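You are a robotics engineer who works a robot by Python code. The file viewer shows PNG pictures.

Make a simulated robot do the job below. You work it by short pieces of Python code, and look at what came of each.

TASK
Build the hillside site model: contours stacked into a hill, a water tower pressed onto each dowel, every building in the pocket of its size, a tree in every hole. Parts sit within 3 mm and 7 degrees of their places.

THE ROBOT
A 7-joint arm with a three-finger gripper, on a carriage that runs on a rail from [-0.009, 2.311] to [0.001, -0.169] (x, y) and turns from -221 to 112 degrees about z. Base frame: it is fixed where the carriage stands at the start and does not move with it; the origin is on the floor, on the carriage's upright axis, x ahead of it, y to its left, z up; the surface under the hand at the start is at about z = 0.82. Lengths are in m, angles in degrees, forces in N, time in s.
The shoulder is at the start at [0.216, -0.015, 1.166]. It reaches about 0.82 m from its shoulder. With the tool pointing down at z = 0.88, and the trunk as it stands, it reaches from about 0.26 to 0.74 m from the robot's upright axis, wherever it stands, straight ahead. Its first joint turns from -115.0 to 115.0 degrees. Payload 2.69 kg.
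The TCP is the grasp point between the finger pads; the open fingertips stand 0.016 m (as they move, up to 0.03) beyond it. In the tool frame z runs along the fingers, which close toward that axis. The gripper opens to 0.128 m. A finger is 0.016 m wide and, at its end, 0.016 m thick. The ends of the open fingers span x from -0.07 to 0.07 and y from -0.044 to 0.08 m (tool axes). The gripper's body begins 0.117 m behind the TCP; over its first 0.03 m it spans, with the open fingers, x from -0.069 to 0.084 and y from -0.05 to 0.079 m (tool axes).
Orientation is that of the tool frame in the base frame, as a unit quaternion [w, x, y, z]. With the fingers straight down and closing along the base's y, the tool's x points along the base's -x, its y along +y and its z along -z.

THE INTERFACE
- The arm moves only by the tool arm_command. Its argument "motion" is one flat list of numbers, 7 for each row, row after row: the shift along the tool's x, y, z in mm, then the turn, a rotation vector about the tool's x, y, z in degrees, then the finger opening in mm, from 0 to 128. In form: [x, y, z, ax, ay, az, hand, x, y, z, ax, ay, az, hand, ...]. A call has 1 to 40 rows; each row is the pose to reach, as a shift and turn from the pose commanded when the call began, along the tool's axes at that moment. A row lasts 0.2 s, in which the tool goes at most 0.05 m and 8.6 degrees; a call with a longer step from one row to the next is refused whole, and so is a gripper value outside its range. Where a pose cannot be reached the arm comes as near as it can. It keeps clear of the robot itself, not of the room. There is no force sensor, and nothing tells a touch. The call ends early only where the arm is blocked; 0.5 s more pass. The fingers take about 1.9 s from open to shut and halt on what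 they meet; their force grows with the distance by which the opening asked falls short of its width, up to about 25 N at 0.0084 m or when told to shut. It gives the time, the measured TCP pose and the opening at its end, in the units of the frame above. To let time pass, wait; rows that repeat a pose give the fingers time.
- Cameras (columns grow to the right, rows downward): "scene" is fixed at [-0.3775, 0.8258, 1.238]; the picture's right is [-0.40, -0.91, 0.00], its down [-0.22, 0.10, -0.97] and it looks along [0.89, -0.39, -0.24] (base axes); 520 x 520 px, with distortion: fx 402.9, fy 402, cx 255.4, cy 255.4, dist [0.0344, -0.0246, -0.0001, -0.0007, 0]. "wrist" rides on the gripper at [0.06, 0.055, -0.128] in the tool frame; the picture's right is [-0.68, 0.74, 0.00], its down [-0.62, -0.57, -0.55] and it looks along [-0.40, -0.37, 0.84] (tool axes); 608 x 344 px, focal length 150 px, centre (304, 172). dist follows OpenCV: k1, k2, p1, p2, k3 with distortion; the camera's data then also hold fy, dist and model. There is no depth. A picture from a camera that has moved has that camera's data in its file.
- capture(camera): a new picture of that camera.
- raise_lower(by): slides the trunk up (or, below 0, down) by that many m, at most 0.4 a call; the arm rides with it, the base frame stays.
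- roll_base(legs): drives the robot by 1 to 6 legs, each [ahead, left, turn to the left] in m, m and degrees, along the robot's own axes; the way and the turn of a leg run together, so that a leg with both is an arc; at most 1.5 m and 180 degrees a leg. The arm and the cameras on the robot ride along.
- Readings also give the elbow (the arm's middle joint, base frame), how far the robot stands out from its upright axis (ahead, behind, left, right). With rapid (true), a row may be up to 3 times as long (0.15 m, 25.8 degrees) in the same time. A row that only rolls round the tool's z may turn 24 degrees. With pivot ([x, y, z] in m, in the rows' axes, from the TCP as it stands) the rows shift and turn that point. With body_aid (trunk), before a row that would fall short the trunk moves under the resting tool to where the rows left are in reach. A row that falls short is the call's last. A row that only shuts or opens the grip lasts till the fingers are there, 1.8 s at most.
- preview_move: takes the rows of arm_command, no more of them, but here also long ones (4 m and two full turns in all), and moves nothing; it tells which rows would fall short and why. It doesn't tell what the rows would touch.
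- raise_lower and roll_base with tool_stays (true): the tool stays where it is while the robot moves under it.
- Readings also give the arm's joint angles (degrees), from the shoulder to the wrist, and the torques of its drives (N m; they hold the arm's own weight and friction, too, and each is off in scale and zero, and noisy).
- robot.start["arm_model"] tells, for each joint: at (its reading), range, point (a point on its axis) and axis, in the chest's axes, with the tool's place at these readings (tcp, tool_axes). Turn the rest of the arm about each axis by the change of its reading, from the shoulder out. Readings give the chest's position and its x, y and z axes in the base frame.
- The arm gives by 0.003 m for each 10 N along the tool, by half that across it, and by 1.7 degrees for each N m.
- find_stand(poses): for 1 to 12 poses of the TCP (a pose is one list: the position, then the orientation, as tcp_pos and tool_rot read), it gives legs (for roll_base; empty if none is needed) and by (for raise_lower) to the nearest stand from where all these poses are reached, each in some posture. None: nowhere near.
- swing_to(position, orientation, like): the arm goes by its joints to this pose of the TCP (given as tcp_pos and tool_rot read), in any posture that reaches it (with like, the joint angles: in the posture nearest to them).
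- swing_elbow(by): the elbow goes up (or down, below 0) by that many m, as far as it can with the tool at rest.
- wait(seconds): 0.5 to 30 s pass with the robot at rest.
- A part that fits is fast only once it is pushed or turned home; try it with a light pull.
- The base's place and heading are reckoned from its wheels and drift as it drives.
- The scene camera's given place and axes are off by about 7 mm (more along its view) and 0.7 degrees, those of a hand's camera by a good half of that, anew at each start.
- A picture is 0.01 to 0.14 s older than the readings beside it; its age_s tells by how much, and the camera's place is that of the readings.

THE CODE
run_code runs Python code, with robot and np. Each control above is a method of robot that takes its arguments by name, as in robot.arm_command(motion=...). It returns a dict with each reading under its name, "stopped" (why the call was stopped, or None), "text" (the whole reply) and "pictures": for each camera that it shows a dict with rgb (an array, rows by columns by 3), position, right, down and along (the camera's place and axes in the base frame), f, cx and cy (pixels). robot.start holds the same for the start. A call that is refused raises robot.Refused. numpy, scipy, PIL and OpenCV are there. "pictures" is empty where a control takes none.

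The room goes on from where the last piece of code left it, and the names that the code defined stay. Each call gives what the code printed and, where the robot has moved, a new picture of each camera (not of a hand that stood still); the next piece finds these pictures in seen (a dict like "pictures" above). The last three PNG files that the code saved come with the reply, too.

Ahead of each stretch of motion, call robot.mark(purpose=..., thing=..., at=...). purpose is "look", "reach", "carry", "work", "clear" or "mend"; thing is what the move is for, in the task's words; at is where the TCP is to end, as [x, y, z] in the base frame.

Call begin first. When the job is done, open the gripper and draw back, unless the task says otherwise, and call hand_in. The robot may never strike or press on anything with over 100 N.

Request:
begin()

```text
The code runs in /workdir/runs/start0.
time_s: 0.0
tcp_pos: [0.5427, -0.1043, 1.1169]
tool_rot: [0.0, 0.0, 1.0, 0.0]
gripper_width: 0.128
joint angles: [5.6, 9.6, 15.4, 97.0, -22.7, 80.0, -38.0]
joint torques: [-1.58, 0.11, -12.72, -6.59, 0.01, 0.07, -0.01]
elbow: [0.3235, -0.0439, 1.4524]
trunk travel left (down, up): [-0.803, 0.187]
robot x, y, heading: [-0.0018, 0.0002, 0.1]
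stands out: [0.623, 0.219, 2.521, 0.38]
chest position: [-0.0, 0.0003, 1.185]
chest axes: [[1.0, 0.0, 0.0], [0.0, 1.0, 0.0], [0.0, 0.0, 1.0]]
at 0 s; pictures: scene, wrist
```

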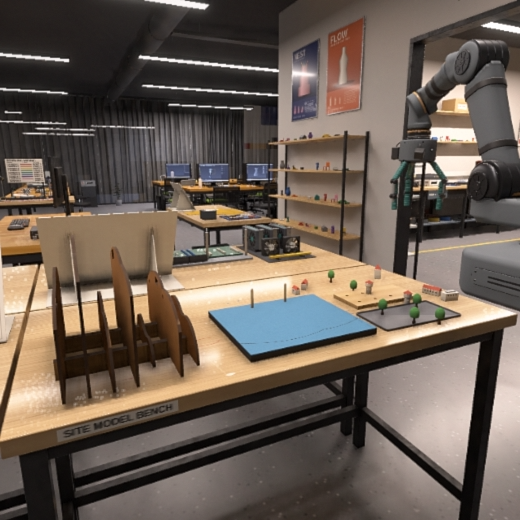

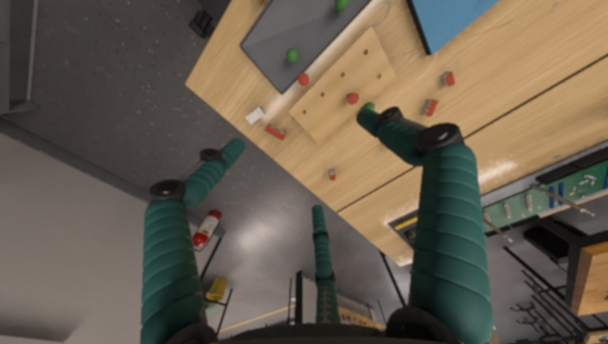

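```python
import numpy as np, cv2, json
from PIL import Image
s=robot.start
print({k:v for k,v in s.items() if k not in('pictures',)})
for c,p in s['pictures'].items():
    print(c,{k:v for k,v in p.items() if k!='rgb'}, p['rgb'].shape)
def zoom(img,box,k,name):
    x0,y0,x1,y1=box
    im=Image.fromarray(img[y0:y1,x0:x1]).resize(((x1-x0)*k,(y1-y0)*k),Image.BICUBIC)
    im.save(name)
sc=s['pictures']['scene']['rgb']
zoom(sc,(20,200,220,420),5,'a.png')
zoom(sc,(200,250,360,380),7,'b.png')
zoom(sc,(320,250,480,340),8,'c.png')
```

```text
{'stopped': None, 'text': 'time_s: 0.0\ntcp_pos: [0.5427, -0.1043, 1.1169]\ntool_rot: [0.0, 0.0, 1.0, 0.0]\ngripper_width: 0.128\njoint angles: [5.6, 9.6, 15.4, 97.0, -22.7, 80.0, -38.0]\njoint torques: [-1.58, 0.11, -12.72, -6.59, 0.01, 0.07, -0.01]\nelbow: [0.3235, -0.0439, 1.4524]\ntrunk travel left (down, up): [-0.803, 0.187]\nrobot x, y, heading: [-0.0018, 0.0002, 0.1]\nstands out: [0.623, 0.219, 2.521, 0.38]\nchest position: [-0.0, 0.0003, 1.185]\nchest axes: [[1.0, 0.0, 0.0], [0.0, 1.0, 0.0], [0.0, 0.0, 1.0]]', 'time_s': 0.0, 'tcp_pos': [0.5427, -0.1043, 1.1169], 'tool_rot': [0.0, 0.0, 1.0, 0.0], 'gripper_width': 0.128, 'joint angles': [5.6, 9.6, 15.4, 97.0, -22.7, 80.0, -38.0], 'joint torques': [-1.58, 0.11, -12.72, -6.59, 0.01, 0.07, -0.01], 'elbow': [0.3235, -0.0439, 1.4524], 'trunk travel left (down, up)': [-0.803, 0.187], 'robot x, y, heading': [-0.0018, 0.0002, 0.1], 'stands out': [0.623, 0.219, 2.521, 0.38], 'chest position': [-0.0, 0.0003, 1.185], 'chest axes': [[1.0, 0.0, 0.0], [0.0, 1.0, 0.0], [0.0, 0.0, 1.0]], 'arm_model': {'at': [5.57, 9.63, 15.36, 97.03, -22.75, 79.97, -37.96], 'range': [[-112.0, 112.0], [-135.0, 135.0], [-18.0, 155.0], [2.0, 147.0], [-164.0, 164.0], [-164.0, 164.0], [-172.0, 172.0]], 'point': [[0.06, 0.0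, -0.1], [0.2163, -0.0152, -0.02], [0.2163, -0.0152, 0.0], [0.3223, -0.0441, 0.2677], [0.4018, -0.0657, 0.2717], [0.5432, -0.1041, 0.2113], [0.5432, -0.1041, 0.1413]], 'axis': [[0.0, 0.0, -1.0], [0.0, 0.0, -1.0], [0.2623, 0.965, 0.0], [0.2623, 0.965, 0.0], [0.8923, -0.2425, -0.3809], [0.5326, 0.6828, -0.5001], [0.0, 0.0001, -1.0]], 'slides': [False, False, False, False, False, False, False], 'tcp': [0.5432, -0.1041, -0.0687], 'tool_axes': [[-1.0, 0.0001, 0.0], [0.0001, 1.0, 0.0001], [0.0, 0.0001, -1.0]]}}
scene {'position': array([-0.3775,  0.8258,  1.238 ]), 'right': array([-0.404 , -0.9147,  0.    ]), 'down': array([-0.2166,  0.0957, -0.9716]), 'along': array([ 0.8887, -0.3925, -0.2368]), 'f': 402.9, 'cx': 255.4, 'cy': 255.4, 'fy': 402.0, 'dist': array([ 0.0344, -0.0246, -0.0001, -0.0007,  0.    ]), 'model': 'radial', 'age_s': 0.112} (520, 520, 3)
wrist {'position': array([ 0.483 , -0.0501,  1.2439]), 'right': array([ 6.777e-01,  7.353e-01, -6.000e-04]), 'down': array([ 0.6145, -0.5659,  0.5497]), 'along': array([ 0.4038, -0.3729, -0.8354]), 'f': 150.4, 'cx': 304.0, 'cy': 172.0, 'age_s': 0.115} (344, 608, 3)
at 0 s; pictures: a.png, b.png, c.png
```

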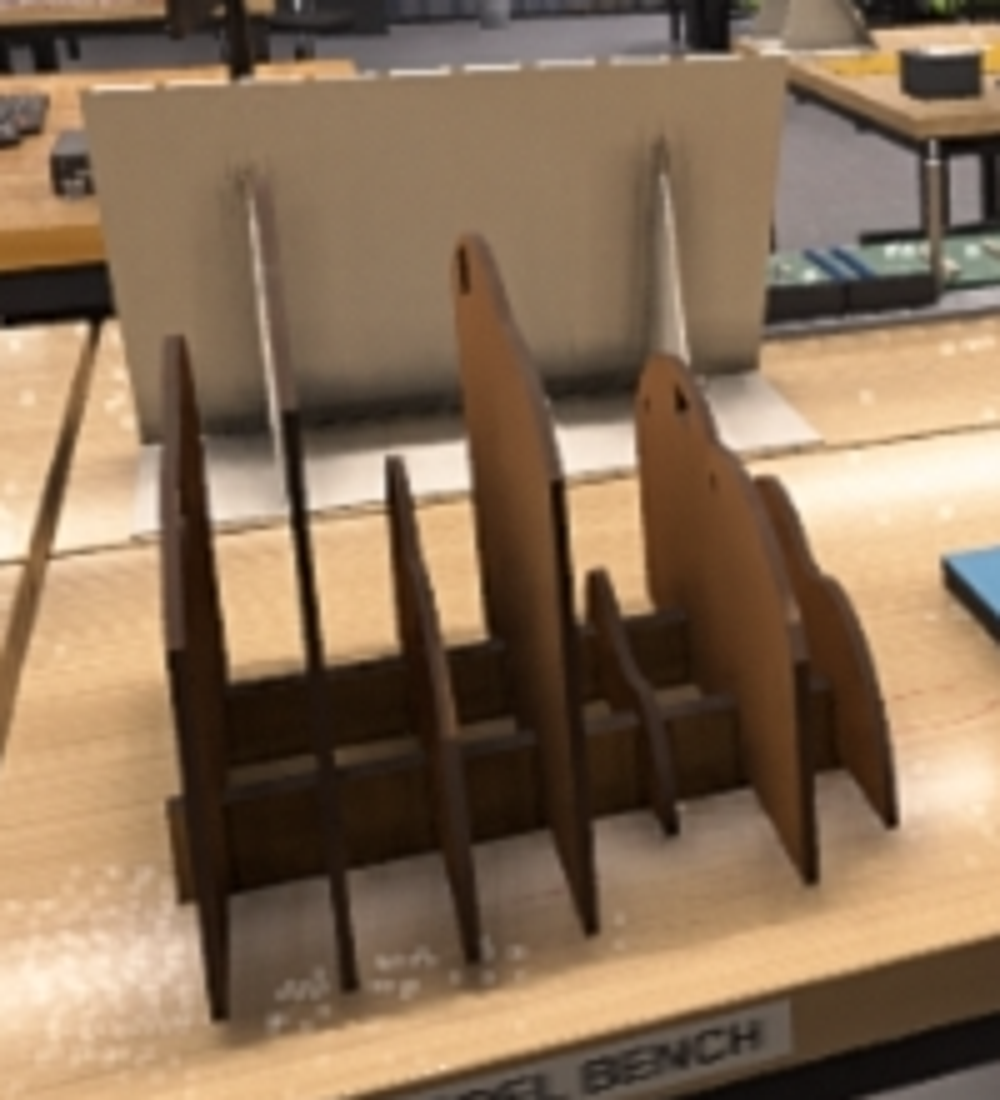

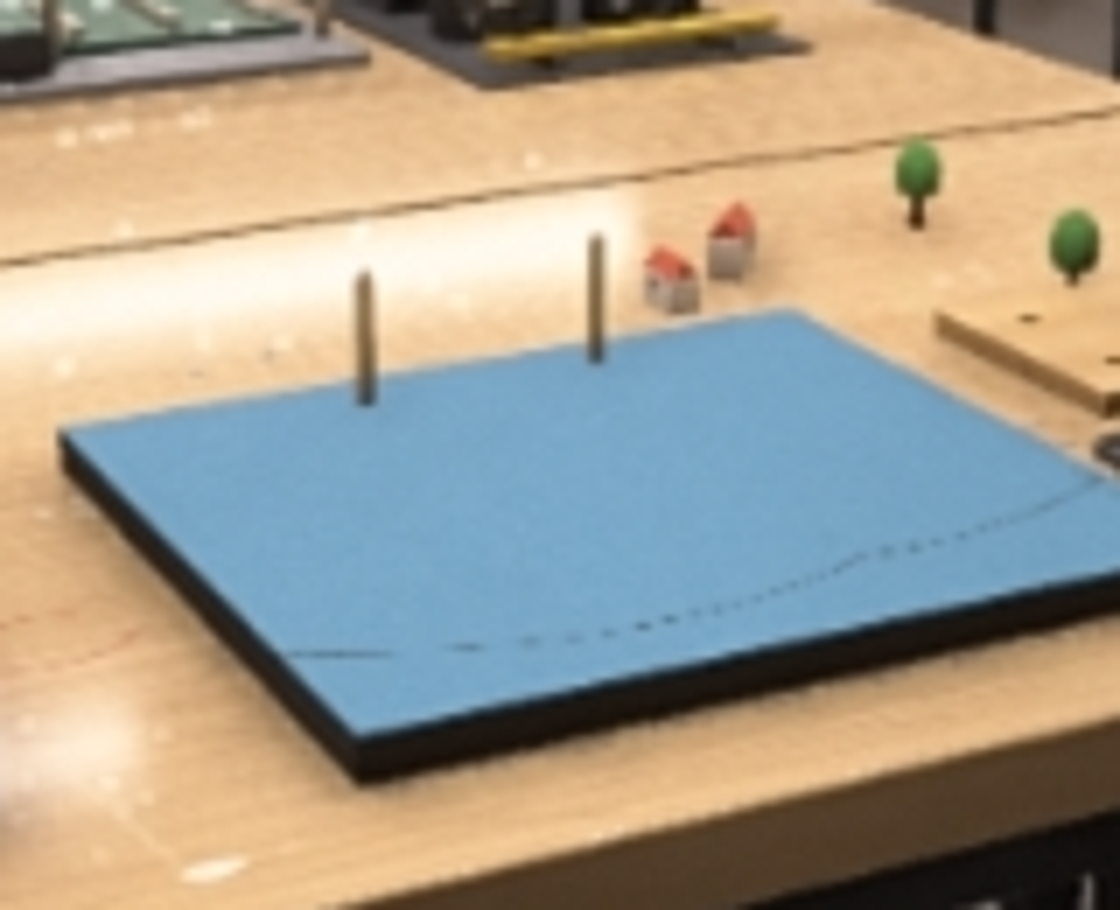

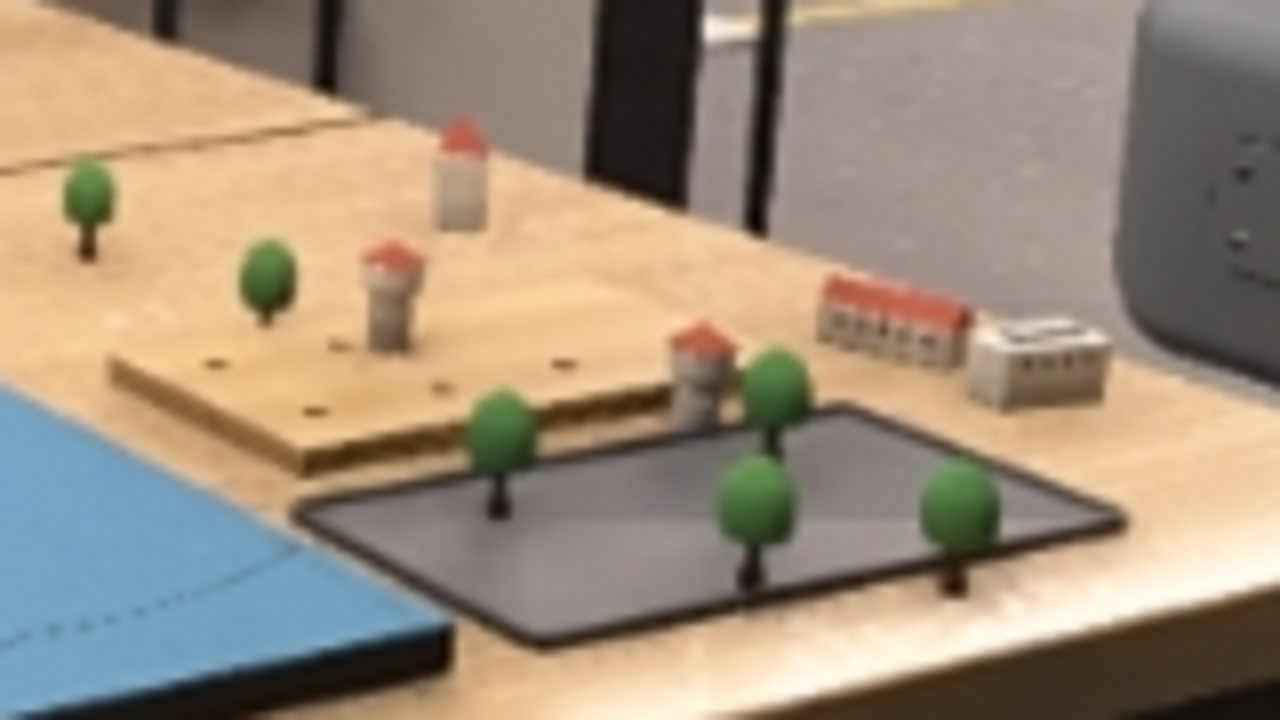

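```python
from scipy.spatial.transform import Rotation as Rot
import time
def cap(c,n=1):
    r=robot.capture(camera=c)
    p=dict(r['pictures'][c])
    if n>1:
        acc=p['rgb'].astype(np.float32)
        for i in range(n-1):
            acc+=robot.capture(camera=c)['pictures'][c]['rgb']
        p['rgb']=(acc/n+.5).astype(np.uint8)
    p['tcp']=r.get('tcp_pos'); p['rot']=r.get('tool_rot')
    return p
r=robot.capture(camera='wrist'); print(r.keys()); print(r['text'])
a=r['pictures']['wrist']['rgb'].astype(int); b=robot.capture(camera='wrist')['pictures']['wrist']['rgb'].astype(int)
print(np.abs(a-b).mean(), np.abs(a-s['pictures']['wrist']['rgb']).mean())
a=robot.capture(camera='scene')['pictures']['scene']['rgb'].astype(int); b=robot.capture(camera='scene')['pictures']['scene']['rgb'].astype(int)
print(np.abs(a-b).mean())
W0=cap('wrist',8); S0=cap('scene',8)
zoom(W0['rgb'],(180,0,500,220),4,'a.png')
zoom(S0['rgb'],(20,200,220,420),5,'b.png')
def K(p): return np.array([[p['f'],0,p['cx']],[0,p.get('fy',p['f']),p['cy']],[0,0,1.]])
def Rc(p): return np.array([p['right'],p['down'],p['along']])
def ray(p,uv):
    uv=np.array(uv,float).reshape(-1,1,2)
    n=cv2.undistortPoints(uv,K(p),np.array(p.get('dist',np.zeros(5)),float)).reshape(-1,2)
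    d=np.c_[n,np.ones(len(n))]@Rc(p)
    return d
def hit(p,uv,z):
    d=ray(p,uv); t=(z-p['position'][2])/d[:,2]
    return np.squeeze(p['position']+d*t[:,None])
def proj(p,X):
    X=np.array(X,float).reshape(-1,3)
    c=(X-p['position'])@Rc(p).T
    uv,_=cv2.projectPoints(c,np.zeros(3),np.zeros(3),K(p),np.array(p.get('dist',np.zeros(5)),float))
    return np.squeeze(uv)
np.set_printoptions(precision=4,suppress=True,linewidth=160)
print('base corners',hit(S0,[(208.3,311.3),(251,355),(376.5,328),(313,294)],0.832))
print('dowels',hit(S0,[(252,307.5),(284.8,301.3)],0.832))
print('plates front',hit(S0,[(20+220/5,200+1020/5),(20+350/5,200+990/5),(20+473/5,200+963/5),(20+590/5,200+935/5),(20+672/5,200+833/5),(20+810/5,200+883/5),(20+892/5,200+827/5)],0.82))
```

```text
dict_keys(['stopped', 'text', 'taken', 'pictures'])
taken
9.83435810638515 0.9918703462872297
0.7957162228796845
base corners [[0.6118 0.5283 0.832 ]
 [0.337  0.5204 0.832 ]
 [0.3411 0.1854 0.832 ]
 [0.6192 0.1935 0.832 ]]
dowels [[0.5898 0.4089 0.832 ]
 [0.597  0.3023 0.832 ]]
plates front [[0.3275 0.8771 0.82  ]
 [0.3282 0.8355 0.82  ]
 [0.328  0.7942 0.82  ]
 [0.3294 0.7528 0.82  ]
 [0.3931 0.7114 0.82  ]
 [0.3318 0.6693 0.82  ]
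 [0.361  0.628  0.82  ]]
at 0 s; pictures: a.png, b.png
```

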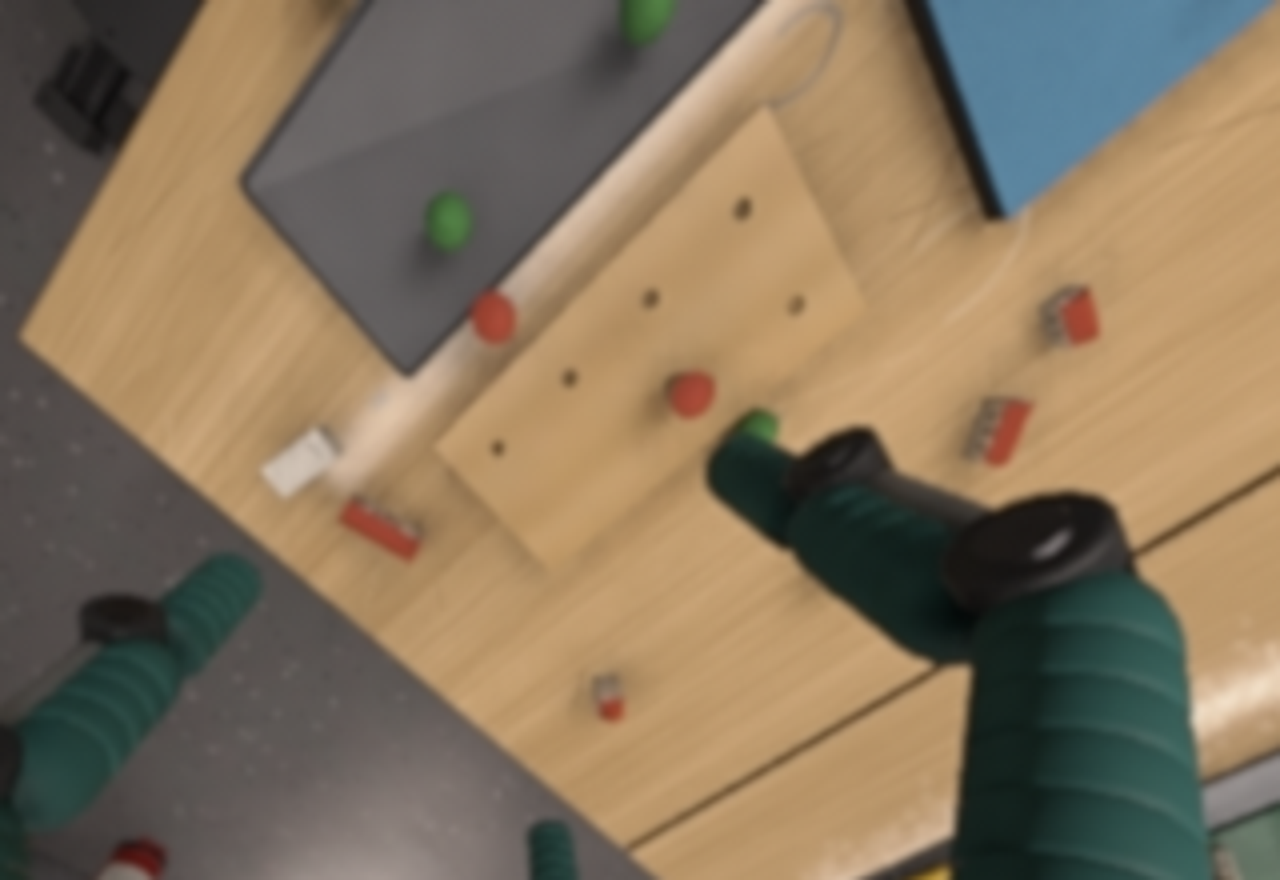

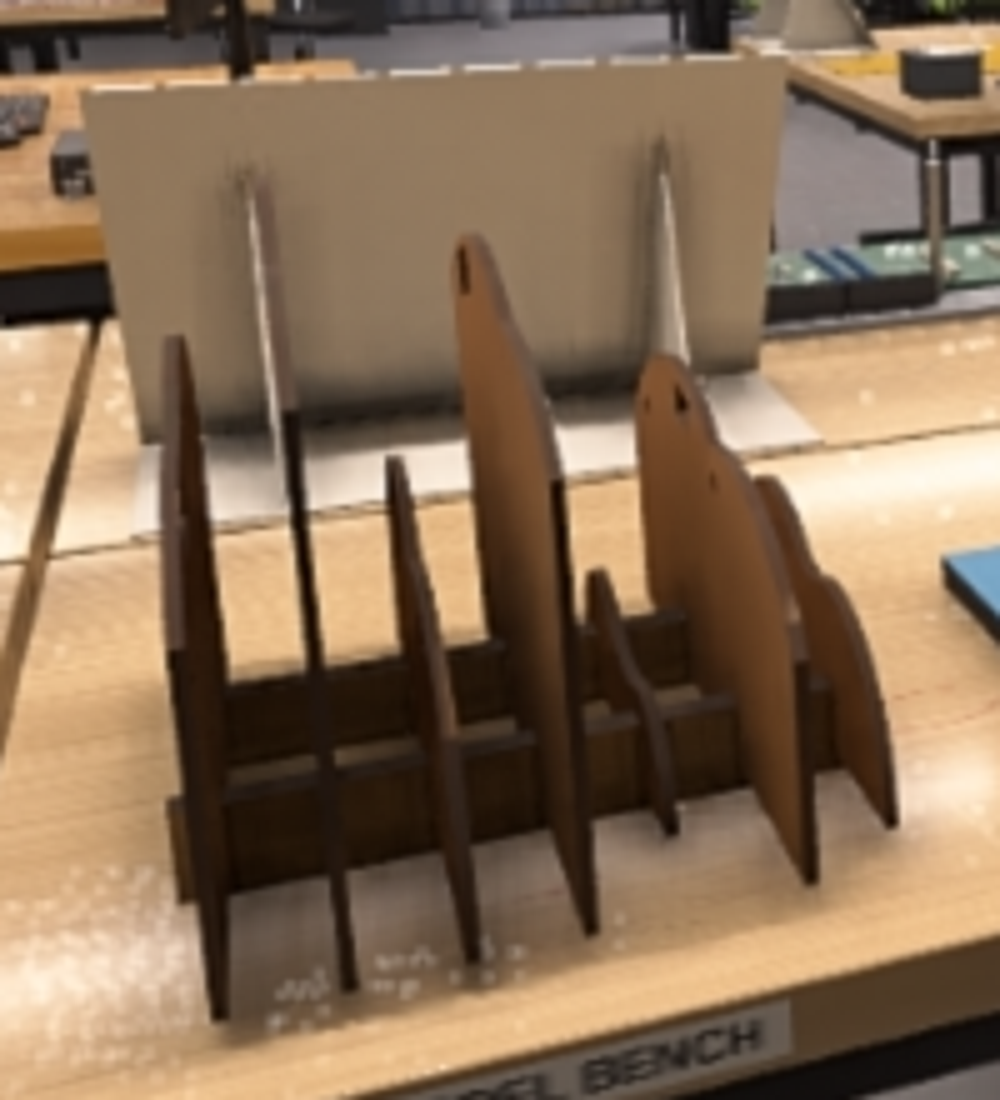

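```python
def quat(R):
    q=Rot.from_matrix(R).as_quat(); return [float(q[3]),float(q[0]),float(q[1]),float(q[2])]
def mat(q): return Rot.from_quat([q[1],q[2],q[3],q[0]]).as_matrix()
def frame(z,y):
    z=np.array(z,float); z/=np.linalg.norm(z); y=np.array(y,float); y=y-z*(y@z); y/=np.linalg.norm(y)
    return np.c_[np.cross(y,z),y,z]
def rect(p,o,e1,e2,w,h,res=0.0005,interp=cv2.INTER_CUBIC):
    # image whose columns run along e1 and rows along e2 from origin o
    n1=int(round(w/res)); n2=int(round(h/res))
    a,b=np.meshgrid(np.arange(n1)*res,np.arange(n2)*res)
    X=np.array(o)+a[...,None]*np.array(e1)+b[...,None]*np.array(e2)
    c=(X-p['position'])@Rc(p).T
    z=np.where(c[...,2]>1e-3,c[...,2],np.nan)
    x=c[...,0]/z; y=c[...,1]/z
    d=p.get('dist',np.zeros(5)); r2=x*x+y*y
    k=1+d[0]*r2+d[1]*r2*r2
    xd=x*k+2*d[2]*x*y+d[3]*(r2+2*x*x); yd=y*k+d[2]*(r2+2*y*y)+2*d[3]*x*y
    u=np.nan_to_num(xd*p['f']+p['cx'],nan=-10); v=np.nan_to_num(yd*p.get('fy',p['f'])+p['cy'],nan=-10)
    return cv2.remap(p['rgb'],u.astype(np.float32),v.astype(np.float32),interp)
Image.fromarray(rect(S0,(0.68,0.58,0.832),(0,-1,0),(-1,0,0),0.45,0.40)).save('a.png')
Image.fromarray(np.vstack([rect(S0,(0.28,y,1.12),(1,0,0),(0,0,-1),0.45,0.32,0.001) for y in (0.7555,0.672,0.631)])).save('b.png')
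for sy in (1,-1):
    Rp=frame((0,0,-1),(0,sy,0)); Rl=frame((1,0,-0.1),(0,0,1))
    poses=[[0.49,0.877,1.0]+quat(Rp),[0.49,0.835,1.13]+quat(Rp),[0.49,0.63,0.92]+quat(Rp),[0.39,0.357,0.89]+quat(Rl),[0.54,0.357,0.89]+quat(Rl),[0.35,0.357,0.88]+quat(Rl)]
    print(sy,robot.find_stand(poses=poses)['text'])
    print(sy,robot.find_stand(poses=poses[3:])['text'])
    print(sy,robot.find_stand(poses=poses[:3])['text'])
```

```text
1 legs: [[-0.0023, 0.6038, 0.0]]
by: 0.0
1 legs: []
by: -0.1
1 legs: [[-0.0023, 0.6038, 0.0]]
by: 0.0
-1 legs: [[-0.0023, 0.6038, 0.0]]
by: 0.0
-1 legs: []
by: -0.1
-1 legs: [[-0.0023, 0.6038, 0.0]]
by: 0.0
at 0 s; pictures: scene, wrist, a.png, b.png
```

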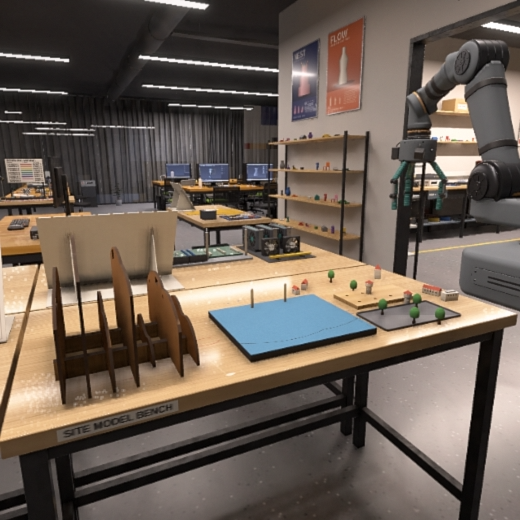

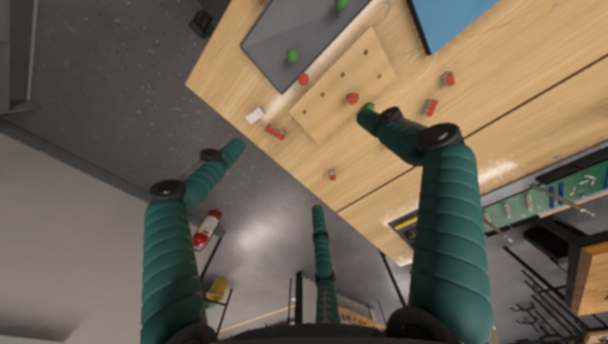

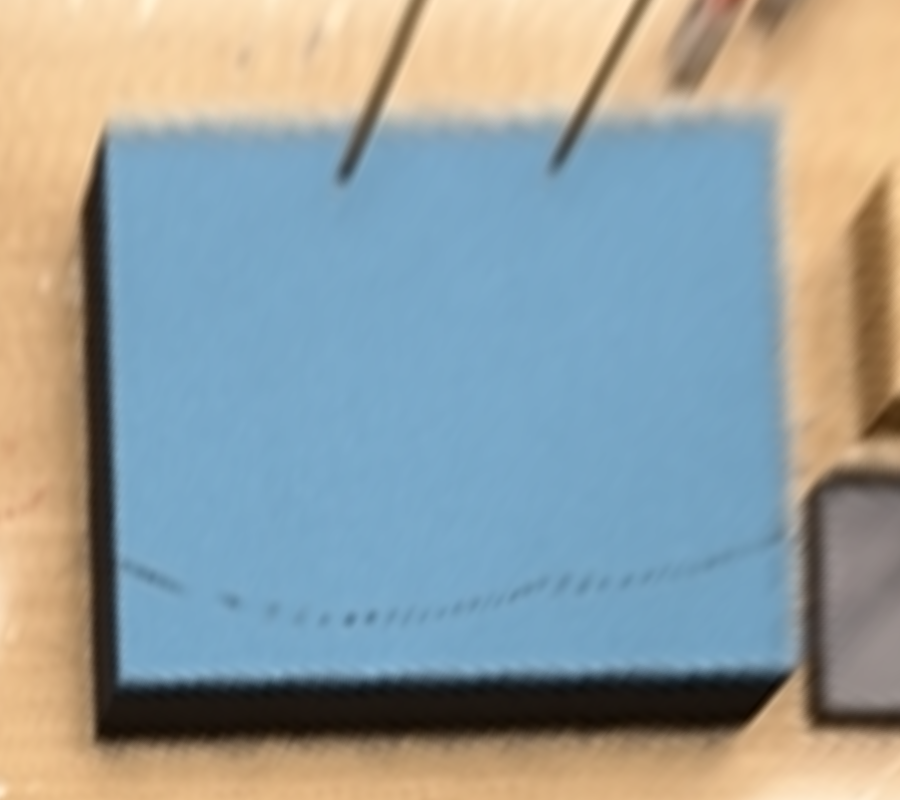

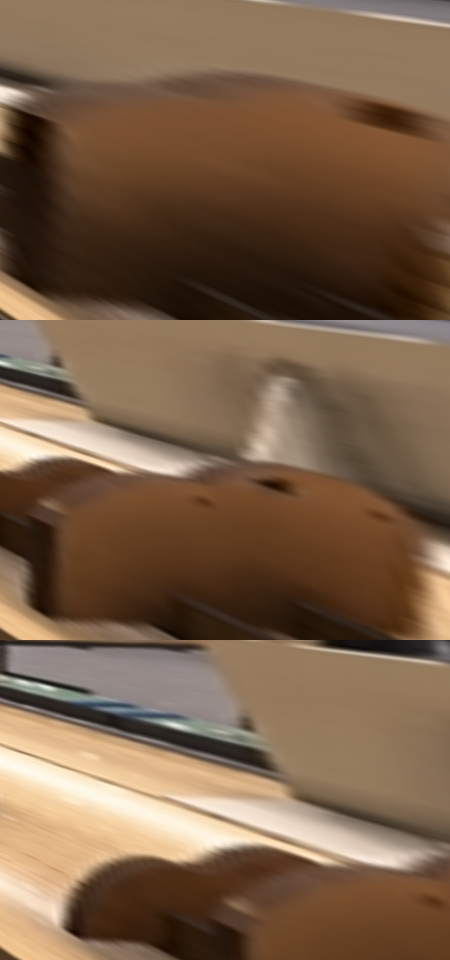

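```python
AM=s['arm_model']; Q0=np.array(AM['at']); PT=np.array(AM['point']); AX=np.array(AM['axis']); AX/=np.linalg.norm(AX,axis=1)[:,None]; RG=np.array(AM['range'])
TA=np.array(AM['tool_axes']).T; u_,_,vt_=np.linalg.svd(TA); TA=u_@vt_
def fk(q,chest=(0,0,1.185),head=0):
    R=Rot.from_euler('z',head,degrees=True).as_matrix(); t=np.array(chest,float); pts=[]; axs=[]
    for i in range(7):
        pts.append(R@PT[i]+t); axs.append(R@AX[i])
        Ri=Rot.from_rotvec(AX[i]*np.radians(q[i]-Q0[i])).as_matrix()
        t=R@(PT[i]-Ri@PT[i])+t; R=R@Ri
    return R@np.array(AM['tcp'])+t, R@TA, np.array(pts), np.array(axs)
def ik(p,R,q0,chest,head=0,it=100,fix1=None):
    q=np.array(q0,float)
    if fix1 is not None: q[0]=fix1
    for k in range(it):
        pp,RR,pts,axs=fk(q,chest,head)
        e=np.r_[np.array(p)-pp,0.3*Rot.from_matrix(R@RR.T).as_rotvec()]
        if np.linalg.norm(e)<1e-5: return q,True
        J=np.r_[np.cross(axs,pp-pts).T,0.3*axs.T]
        if fix1 is not None: J[:,0]=0
        dq=J.T@np.linalg.solve(J@J.T+1e-4*np.eye(6),e)
        m=np.abs(dq).max(); 
        if m>0.3: dq*=0.3/m
        q=np.clip(q+np.degrees(dq),RG[:,0],RG[:,1])
    return q,False
rng=np.random.default_rng(0)
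def allik(p,R,chest,head,j1s,n=14):
    for j1 in j1s:
        sols=[]
        for k in range(n):
            q,ok=ik(p,R,rng.uniform(RG[:,0],RG[:,1]),chest,head,50,j1)
            if ok and not any(np.abs(q-x).max()<2 for x in sols): sols.append(q)
        for q in sols:
            pts=fk(q,chest,head)[2]
            print(q.round(0),'elbow',pts[3].round(2),'w5',pts[5].round(2),'w6',pts[6].round(2))
Rp=frame((0,0,-1),(0,-1,0)); Rl=frame((1,0,-0.1),(0,0,1))
print('pick'); allik([0.49,0.835,1.05],Rp,(0,0.6,1.185),0,(-40,0,40))
print('place'); allik([0.39,0.357,0.89],Rl,(0,0.6,1.185),0,(-40,0,40,80))
print(np.linalg.norm(np.diff(PT,axis=0),axis=1))
```

```text
pick
[ -40.   17.   20.  107. -163.  -62.   40.] elbow [0.3  0.75 1.44] w5 [0.49 0.83 1.33] w6 [0.49 0.83 1.26]
[   0.  -41.   24.  101.  -18.   65. -157.] elbow [0.33 0.7  1.43] w5 [0.49 0.83 1.33] w6 [0.49 0.83 1.26]
[   0.  -41.   24.  101. -162.  -65.   58.] elbow [0.33 0.7  1.43] w5 [0.49 0.83 1.33] w6 [0.49 0.83 1.26]
[  40.  -87.   44.   64. -155.  -86.   72.] elbow [0.33 0.66 1.37] w5 [0.49 0.83 1.33] w6 [0.49 0.83 1.26]
[  40.  -87.   44.   64.  -25.   86. -158.] elbow [0.33 0.66 1.37] w5 [0.49 0.83 1.33] w6 [0.49 0.83 1.26]
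place
[   0.  113.   89.  105.   40.   94. -131.] elbow [0.1  0.34 1.15] w5 [0.11 0.36 0.92] w6 [0.18 0.36 0.91]
[  0. 113.  89. 105. -83. -94. 105.] elbow [0.1  0.34 1.15] w5 [0.11 0.36 0.92] w6 [0.18 0.36 0.91]
[ 40.  76.  96. 124. -83. -82.  75.] elbow [0.06 0.25 1.12] w5 [0.11 0.36 0.92] w6 [0.18 0.36 0.91]
[  40.   76.   96.  124.   50.   82. -152.] elbow [0.06 0.25 1.12] w5 [0.11 0.36 0.92] w6 [0.18 0.36 0.91]
[  80.   -5.  105.  131.  -34. -124.   78.] elbow [0.16 0.19 1.07] w5 [0.11 0.36 0.92] w6 [0.18 0.36 0.91]
[0.1762 0.02   0.2894 0.0825 0.1585 0.07  ]
at 0 s; pictures: none, as the robot has not moved
```

```python
print('table front',hit(S0,[(0,440),(250,380),(517,316)],0.82))
print('table corner wrist',hit(W0,[(185,84)],0.82))
d=ray(S0,[(460,270),(460,255),(470,292),(470,210)])
for dd in d:
    for y in (0.0,0.1):
        t=(y-S0['position'][1])/dd[1]; print(S0['position']+t*dd)
PICS={'W0':W0,'S0':S0}
ST={}
def note_state(r):
    global ST
    ST=dict(p=np.array(r['tcp_pos']),R=mat(r['tool_rot']),w=r['gripper_width'],q=np.array(r['joint angles']),chest=np.array(r['chest position']),xyh=r['robot x, y, heading'],tq=np.array(r['joint torques']))
    return r
def show(r):
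    note_state(r)
    print('t',r['time_s'],'stop',r['stopped'],'tcp',ST['p'],'rot',r['tool_rot'],'w',ST['w'],'\n  q',ST['q'],'tq',ST['tq'],'chest',ST['chest'],'xyh',ST['xyh'])
def snap(name,n=4,scene=False):
    p=cap('wrist',n); p['tcp']=ST['p'].copy(); p['R']=ST['R'].copy(); p['q']=ST['q'].copy(); p['xyh']=list(ST['xyh']); p['chest']=ST['chest'].copy(); PICS[name]=p
    if scene:
        PICS['S'+name]=cap('scene',n)
    return p
robot.mark(purpose='reach',thing='largest contour',at=[0.543,0.30,1.117])
r=robot.roll_base(legs=[[0,0.40,0]]); show(r); print(r['text'])
W1=snap('W1',6,True)
zoom(W1['rgb'],(150,0,608,260),3,'a.png')
```

```text
table front [[ 0.2661  0.9635  0.82  ]
 [ 0.2663  0.5528  0.82  ]
 [ 0.2751 -0.2323  0.82  ]]
table corner wrist [ 0.3027 -0.2787  0.82  ]
[0.2796 0.     0.9741]
[0.2001 0.1    1.006 ]
[0.2847 0.     1.01  ]
[0.2045 0.1    1.0376]
[0.2462 0.     0.929 ]
[0.1706 0.1    0.9665]
[0.2734 0.     1.119 ]
[0.1946 0.1    1.1334]
t 2.6 stop None tcp [0.5426 0.2875 1.1175] rot [0.0, -0.001, 1.0, 0.0] w 0.128 
  q [  5.6   9.6  15.4  97.  -22.8  79.9 -38. ] tq [ -1.62  -0.6  -12.29  -7.05   0.21   0.13  -0.06] chest [-0.0015  0.3902  1.186 ] xyh [-0.0035, 0.3909, 0.3]
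time_s: 2.6
tcp_pos: [0.5426, 0.2875, 1.1175]
tool_rot: [0.0, -0.001, 1.0, 0.0]
gripper_width: 0.128
joint angles: [5.6, 9.6, 15.4, 97.0, -22.8, 79.9, -38.0]
joint torques: [-1.62, -0.6, -12.29, -7.05, 0.21, 0.13, -0.06]
elbow: [0.3217, 0.3476, 1.4527]
trunk travel left (down, up): [-0.803, 0.187]
robot x, y, heading: [-0.0035, 0.3909, 0.3]
stands out: [0.623, 0.218, 2.129, 0.771]
chest position: [-0.0015, 0.3902, 1.186]
chest axes: [[1.0, 0.0029, 0.0], [-0.0029, 1.0, 0.0011], [0.0, -0.0011, 1.0]]
at 3 s; pictures: scene, wrist, a.png
```

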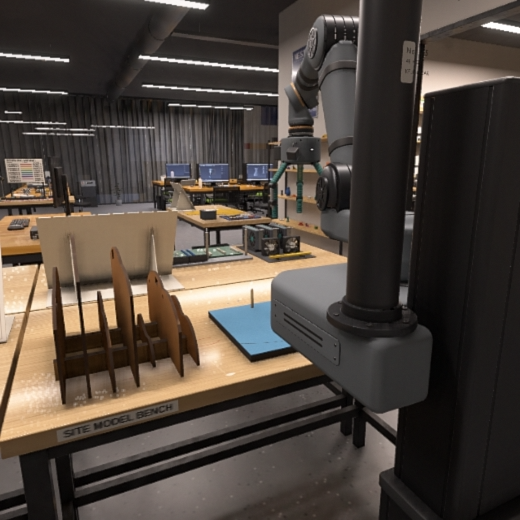

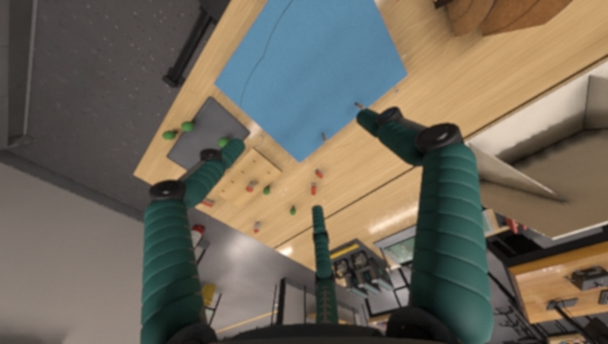

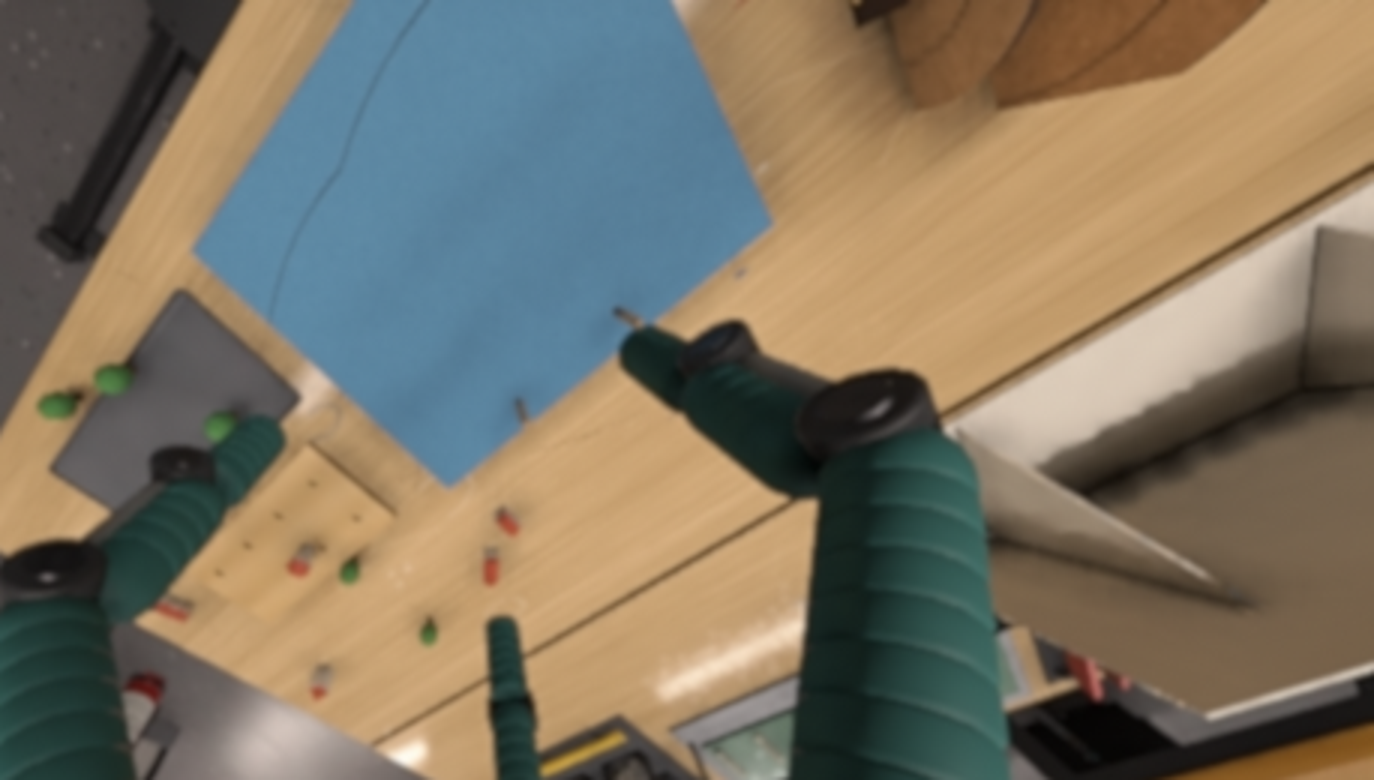

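```python
def tiltR(a): return frame((np.sin(np.radians(a)),0,-np.cos(np.radians(a))),(0,-1,0))
RG_=RG.copy(); RG[6]=[-260,172]
for cy,cz in ((0.55,1.265),(0.60,1.265)):
  print('stand',cy,cz)
  for nm,p in (('p7',[0.49,0.628,0.91]),('p5',[0.49,0.711,0.88]),('p6',[0.49,0.669,0.97]),('p1',[0.49,0.877,0.99]),('p2 up',[0.49,0.835,1.29])):
    for j1 in (0,30,60):
        q,ok=ik(p,tiltR(0),[0,-41,24,101,-18,65,-157],(0,cy,cz),0,fix1=j1)
        print(nm,q.round(0),ok)
  for x in (0.33,0.39,0.54):
    for j1 in (0,30,60):
        q,ok=ik([x,0.357,0.89],Rl,[0,113,89,105,40,94,-131],(0,cy,cz),0,fix1=j1)
        pts=fk(q,(0,cy,cz))[2]
        print('place',x,q.round(0),ok,pts[3].round(2),pts[5].round(2))
RG[:]=RG_
for uv in [(272,275),(272,330),(378,415),(378,340),(430,335),(430,395)]:
    dd=ray(PICS['SW1'],[uv])[0]
    print(uv,[ (S0['position']+(y-S0['position'][1])/dd[1]*dd).round(3) for y in (0.49,0.54,0.58)])
```

```text
stand 0.55 1.265
p7 [   0.  -16.   50.  128.   -1.    2. -164.] True
p7 [  30.  -58.   53.  115.   -4.   14. -155.] True
p7 [  60.  -91.   60.   90.   -9.   34. -157.] True
p5 [   0.  -31.   58.  117.   -2.    6. -151.] True
p5 [  30.  -69.   62.   99.   -6.   22. -146.] True
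p5 [  60. -100.   73.   68.  -12.   46. -152.] True
p6 [   0.  -24.   39.  127.   -4.   16. -161.] True
p6 [  30.  -64.   44.  111.   -7.   29. -153.] True
p6 [  60.  -96.   55.   84.  -13.   48. -157.] True
p1 [   0.  -50.   51.   88.  -13.   49. -143.] True
p1 [  30.  -84.   67.   51.  -21.   74. -146.] True
p1 [  60. -113.   80.   22.  -24.   89. -152.] False
p2 up [   0.  -46.   29.   52.  -42.  123. -176.] True
p2 up [  30.  -81.   54.    6.  -63.  155. -192.] False
p2 up [  60. -110.   47.   29.  -32.  115. -162.] False
place 0.33 [   0.  131.  106.   86.   24.   92. -126.] True [0.04 0.35 1.15] [0.05 0.36 0.92]
place 0.33 [  30.  112.  108.   99.   23.   75. -130.] True [-0.01  0.31  1.14] [0.05 0.36 0.92]
place 0.33 [  60.   87.  116.  109.   31.   57. -136.] True [-0.06  0.28  1.11] [0.05 0.36 0.92]
place 0.39 [   0.  119.  107.   93.   38.   90. -134.] True [0.09 0.32 1.15] [0.11 0.36 0.92]
place 0.39 [  30.   96.  112.  105.   41.   76. -144.] True [0.05 0.27 1.13] [0.11 0.36 0.92]
place 0.39 [  60.   55.  121.  112.   57.   78. -164.] True [0.04 0.21 1.09] [0.11 0.36 0.92]
place 0.54 [   0.   77.  108.   97.   69.  110. -149.] True [0.28 0.29 1.14] [0.26 0.36 0.92]
place 0.54 [  30.   30.  113.  106.   70.  130. -171.] True [0.32 0.25 1.12] [0.26 0.36 0.92]
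place 0.54 [  60.  135.  154.  106.  105.  -30. -183.] False [0.05 0.44 0.99] [0.26 0.38 0.92]
stand 0.6 1.265
p7 [   0.   -6.   50.  131.    0.   -1. -174.] True
p7 [  30.  -50.   52.  121.   -2.    9. -162.] True
p7 [  60.  -85.   58.   98.   -7.   28. -162.] True
p5 [   0.  -22.   57.  123.   -0.    0. -158.] False
p5 [  30.  -63.   60.  108.   -4.   14. -151.] True
p5 [  60.  -95.   68.   81.   -9.   36. -154.] True
p6 [   0.  -14.   37.  132.   -3.   13. -169.] True
p6 [  30.  -57.   41.  119.   -6.   23. -159.] True
p6 [  60.  -90.   51.   94.  -11.   41. -160.] True
p1 [   0.  -45.   45.  100.  -10.   40. -145.] True
p1 [  30.  -80.   57.   73.  -16.   59. -145.] True
p1 [  60. -110.   80.   22.  -27.   92. -157.] False
p2 up [   0.  -41.   20.   68.  -37.  113. -177.] True
p2 up [  30.  -77.   48.   16.  -70.  159. -203.] False
p2 up [  60. -106.   57.    2.  -55.  147. -188.] False
place 0.33 [   0.  124.  106.   76.   25.  100. -122.] True [0.07 0.38 1.15] [0.05 0.36 0.92]
place 0.33 [  30.  101.  107.   93.   27.   85. -130.] True [0.02 0.32 1.15] [0.05 0.36 0.92]
place 0.33 [  60.   69.  112.  105.   40.   74. -143.] True [-0.02  0.27  1.12] [0.05 0.36 0.92]
place 0.39 [   0.  113.  106.   83.   38.   97. -128.] True [0.11 0.36 1.15] [0.11 0.36 0.92]
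place 0.39 [  30.   87.  108.   99.   43.   86. -141.] True [0.08 0.29 1.14] [0.11 0.36 0.92]
place 0.39 [  60.   44.  115.  108.   57.   91. -160.] True [0.08 0.23 1.11] [0.11 0.36 0.92]
place 0.54 [   0.   80.  106.   87.   68.  105. -136.] True [0.26 0.34 1.15] [0.26 0.36 0.92]
place 0.54 [  30.   38.  109.  100.   72.  117. -156.] True [0.29 0.28 1.14] [0.26 0.36 0.92]
place 0.54 [  60.  -19.  110.  102.   83.  139. -165.] True [0.33 0.29 1.13] [0.26 0.36 0.92]
(272, 275) [array([0.302, 0.49 , 1.014]), array([0.201, 0.54 , 1.047]), array([0.12 , 0.58 , 1.074])]
(272, 330) [array([0.3  , 0.49 , 0.899]), array([0.199, 0.54 , 0.949]), array([0.118, 0.58 , 0.99 ])]
(378, 415) [array([-0.015,  0.49 ,  0.908]), array([-0.069,  0.54 ,  0.957]), array([-0.112,  0.58 ,  0.997])]
(378, 340) [array([-0.005,  0.49 ,  1.01 ]), array([-0.06 ,  0.54 ,  1.044]), array([-0.105,  0.58 ,  1.071])]
(430, 335) [array([-0.084,  0.49 ,  1.051]), array([-0.127,  0.54 ,  1.079]), array([-0.162,  0.58 ,  1.101])]
(430, 395) [array([-0.092,  0.49 ,  0.983]), array([-0.135,  0.54 ,  1.021]), array([-0.169,  0.58 ,  1.051])]
at 3 s; pictures: none, as the robot has not moved
```

```python
RG[6]=[-260,172]
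for cy,cz in ((0.62,1.10),(0.62,1.185),(0.62,1.30)):
  print('stand',cy,cz)
  for nm,p in (('p7',[0.49,0.628,0.91]),('p5',[0.49,0.711,0.88]),('p6',[0.49,0.669,0.97]),('p6up',[0.49,0.669,1.12]),('p1up',[0.49,0.877,1.19]),('p2 up',[0.49,0.835,1.29])):
    for j1 in (0,30):
        q,ok=ik(p,tiltR(0),[0,-41,24,101,-18,65,-157],(0,cy,cz),0,fix1=j1)
        print(nm,q.round(0),ok)
  for x in (0.39,0.54):
    for j1 in (0,30):
        q,ok=ik([x,0.357,0.89],Rl,[0,113,89,105,40,94,-131],(0,cy,cz),0,fix1=j1)
        pts=fk(q,(0,cy,cz))[2]
        print('place',x,q.round(0),ok,pts[3].round(2),pts[5].round(2))
RG[:]=RG_
Rp=tiltR(0)
for x in (0.33,0.39,0.46,0.54):
    print(x,robot.find_stand(poses=[[0.49,0.877,1.0]+quat(Rp),[x,0.357,0.88]+quat(Rl)])['text'])
```

```text
stand 0.62 1.1
p7 [   0.   -2.   17.  130.  -10.   39. -188.] True
p7 [  30.  -46.   21.  121.  -11.   43. -175.] True
p5 [   0.  -18.   24.  128.   -8.   33. -170.] True
p5 [  30.  -60.   30.  114.  -11.   41. -161.] True
p6 [   0.  -10.    9.  123.  -15.   57. -185.] True
p6 [  30.  -53.   16.  111.  -16.   61. -173.] True
p6up [   0.  -10.    1.   94.  -32.  102. -202.] True
p6up [  30.  -53.   10.   82.  -33.  106. -190.] True
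p1up [   0.  -67.   28.   30. -164.  164. -259.] False
p1up [  30.  -79.   45.    8.  -71.  164. -202.] False
p2 up [   0.  -63.   21.   24. -164.  164. -258.] False
p2 up [  30.  -96.   28.   21. -164.  164. -256.] False
place 0.39 [   0.  112.   72.  116.   40.   97. -128.] True [0.11 0.36 1.15] [0.11 0.36 0.92]
place 0.39 [  30.   85.   75.  134.   46.   87. -143.] True [0.08 0.28 1.14] [0.11 0.36 0.92]
place 0.54 [   0.   80.   72.  120.   68.  105. -136.] True [0.26 0.34 1.15] [0.26 0.36 0.92]
place 0.54 [  30.   40.   76.  135.   71.  117. -159.] True [0.29 0.27 1.14] [0.26 0.36 0.92]
stand 0.62 1.185
p7 [   0.   -2.   33.  134.   -4.   16. -182.] True
p7 [  30.  -46.   36.  125.   -6.   23. -169.] True
p5 [   0.  -18.   40.  130.   -3.   12. -165.] True
p5 [  30.  -60.   44.  115.   -6.   24. -156.] True
p6 [   0.  -10.   21.  131.   -8.   32. -178.] True
p6 [  30.  -53.   27.  119.  -10.   39. -167.] True
p6up [   0.  -10.    3.  112.  -21.   76. -191.] True
p6up [  30.  -53.   12.  101.  -22.   79. -179.] True
p1up [   0.  -43.   22.   68.  -35.  109. -172.] True
p1up [  30.  -79.   50.   16.  -62.  151. -193.] False
p2 up [   0.  -63.   29.   18. -164.  164. -260.] False
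p2 up [  30.  -97.   37.   14. -164.  164. -260.] False
place 0.39 [   0.  112.   89.  100.   40.   97. -128.] True [0.11 0.35 1.15] [0.11 0.36 0.92]
place 0.39 [  30.   85.   92.  117.   45.   87. -143.] True [0.08 0.28 1.14] [0.11 0.36 0.92]
place 0.54 [   0.   80.   89.  104.   68.  105. -136.] True [0.26 0.34 1.15] [0.26 0.36 0.92]
place 0.54 [  30.   40.   93.  118.   71.  117. -158.] True [0.29 0.27 1.14] [0.26 0.36 0.92]
stand 0.62 1.3
p7 [   0.   -2.   57.  128.    2.   -6. -177.] True
p7 [  30.  -46.   58.  120.   -1.    3. -164.] True
p5 [   0.  -18.   64.  121.    2.   -6. -160.] True
p5 [  30.  -60.   66.  107.   -2.    8. -152.] True
p6 [   0.  -10.   45.  132.   -1.    5. -171.] True
p6 [  30.  -53.   47.  120.   -4.   15. -160.] True
p6up [   0.  -10.   16.  128.  -11.   42. -181.] True
p6up [  30.  -53.   22.  117.  -12.   48. -169.] True
p1up [   0.  -43.   25.   93.  -21.   74. -157.] True
p1up [  30.  -79.   40.   65.  -26.   89. -157.] True
p2 up [   0.  -38.   16.   82.  -30.   99. -172.] True
p2 up [  30.  -75.   33.   54.  -37.  114. -172.] True
place 0.39 [   0.  112.  114.   66.   37.  102. -121.] True [0.12 0.39 1.15] [0.11 0.36 0.92]
place 0.39 [  30.   85.  114.   85.   41.   91. -135.] True [0.09 0.32 1.15] [0.11 0.36 0.92]
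place 0.54 [   0.   80.  114.   71.   68.  103. -126.] True [0.26 0.37 1.15] [0.26 0.36 0.92]
place 0.54 [  30.   40.  115.   86.   74.  112. -146.] True [0.28 0.31 1.15] [0.26 0.36 0.92]
0.33 legs: [[-0.0005, 0.226, 0.0]]
by: 0.0
0.39 legs: [[-0.0005, 0.226, 0.0]]
by: 0.0
0.46 legs: [[-0.0005, 0.226, 0.0]]
by: 0.0
0.54 legs: [[-0.0005, 0.226, 0.0]]
by: 0.0
at 3 s; pictures: scene, wrist
```

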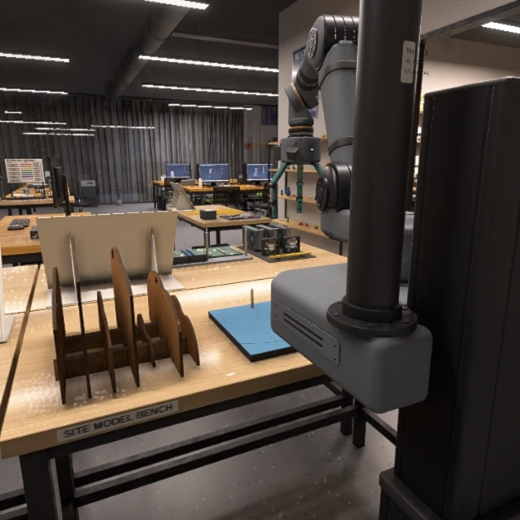

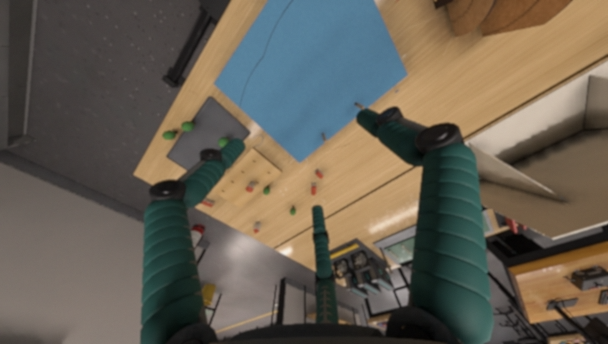

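```python
CMD={'p':ST['p'].copy(),'R':frame((0,0,-1),(0,1,0)),'w':128}
def rows_of(poses,p0=None,R0=None):
    p0=CMD['p'] if p0 is None else p0; R0=CMD['R'] if R0 is None else R0
    out=[]
    for p,R,w in poses:
        out+=list(R0.T@(np.array(p)-p0)*1000)+list(np.degrees(Rot.from_matrix(R0.T@R).as_rotvec()))+[float(w)]
    return [float(x) for x in out]
def yawR(a): return Rot.from_euler('z',a,degrees=True).as_matrix()@frame((0,0,-1),(0,1,0))
def slerp(Ra,Rb,t): return Ra@Rot.from_rotvec(t*Rot.from_matrix(Ra.T@Rb).as_rotvec()).as_matrix()
def placeR(a=0,tilt=5):
    # plate axes on the base: u=+y, v=-x (front raised by tilt), n=+z
    t=np.radians(tilt); u=np.array([0,1,0.]); v=np.array([-np.cos(t),0,np.sin(t)]); n=np.cross(u,v)
    return frame(np.sin(np.radians(a))*u-np.cos(np.radians(a))*v,n)
def test(cy,cz,py,pz,up,x,a=0):
    off=np.array([0,0.391-cy,1.186-cz])
    Rp=tiltR(a); Rl=placeR(a)
    W=[(np.array([0.54,cy-0.05,1.15]),yawR(60)),(np.array([0.52,cy,1.15]),yawR(120)),(np.array([0.49,py,pz+0.08]),slerp(yawR(120),Rp,0.98)),(np.array([0.49,py,pz]),Rp),(np.array([0.49,py,up]),Rp),
       (np.array([(0.49+x)/2,(py+0.357)/2,(up+0.95)/2+0.05]),slerp(Rp,Rl,.5)),(np.array([x,0.357,0.95]),Rl),(np.array([x,0.357,0.88]),Rl),(np.array([x-0.06,0.357,0.88]),Rl)]
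    r=robot.preview_move(motion=rows_of([(p+off,R,30) for p,R in W]))
    print(cy,cz,py,x,a,'->',r['text'].replace('\n',' | '))
    return r
r=test(0.55,1.265,0.835,1.05,1.29,0.39); print(r.keys())
r=test(0.60,1.265,0.835,1.05,1.29,0.39)
r=test(0.55,1.265,0.835,1.05,1.29,0.39,20)
r=test(0.55,1.2,0.628,0.91,1.0,0.52)
```

```text
0.55 1.265 0.835 0.39 0 -> would fall short: row 6, 7, 8, 9 (row 6: the arm would meet the robot's body; short by 0.066 m and 18.0 degrees; another posture of the arm reaches the last pose; with body_aid the robot looks for a place from which the rows are in reach)
dict_keys(['stopped', 'text', 'would fall short', 'pictures'])
0.6 1.265 0.835 0.39 0 -> would fall short: row 6, 7, 8, 9 (row 6: the arm would meet the robot's body; short by 0.047 m and 12.0 degrees; another posture of the arm reaches the last pose; with body_aid the robot looks for a place from which the rows are in reach)
0.55 1.265 0.835 0.39 20 -> would fall short: row 7, 8, 9 (row 7: joint 2, 4 at its end (1 is at the shoulder); short by 0.318 m and 64.0 degrees; another posture of the arm reaches the last pose; with body_aid the robot looks for a place from which the rows are in reach)
0.55 1.2 0.628 0.52 0 -> would fall short: row 6, 7, 8, 9 (row 6: the arm would meet the robot's body; short by 0.039 m and 20.0 degrees; another posture of the arm reaches the last pose; with body_aid the robot looks for a place from which the rows are in reach)
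at 3 s; pictures: scene, wrist
```

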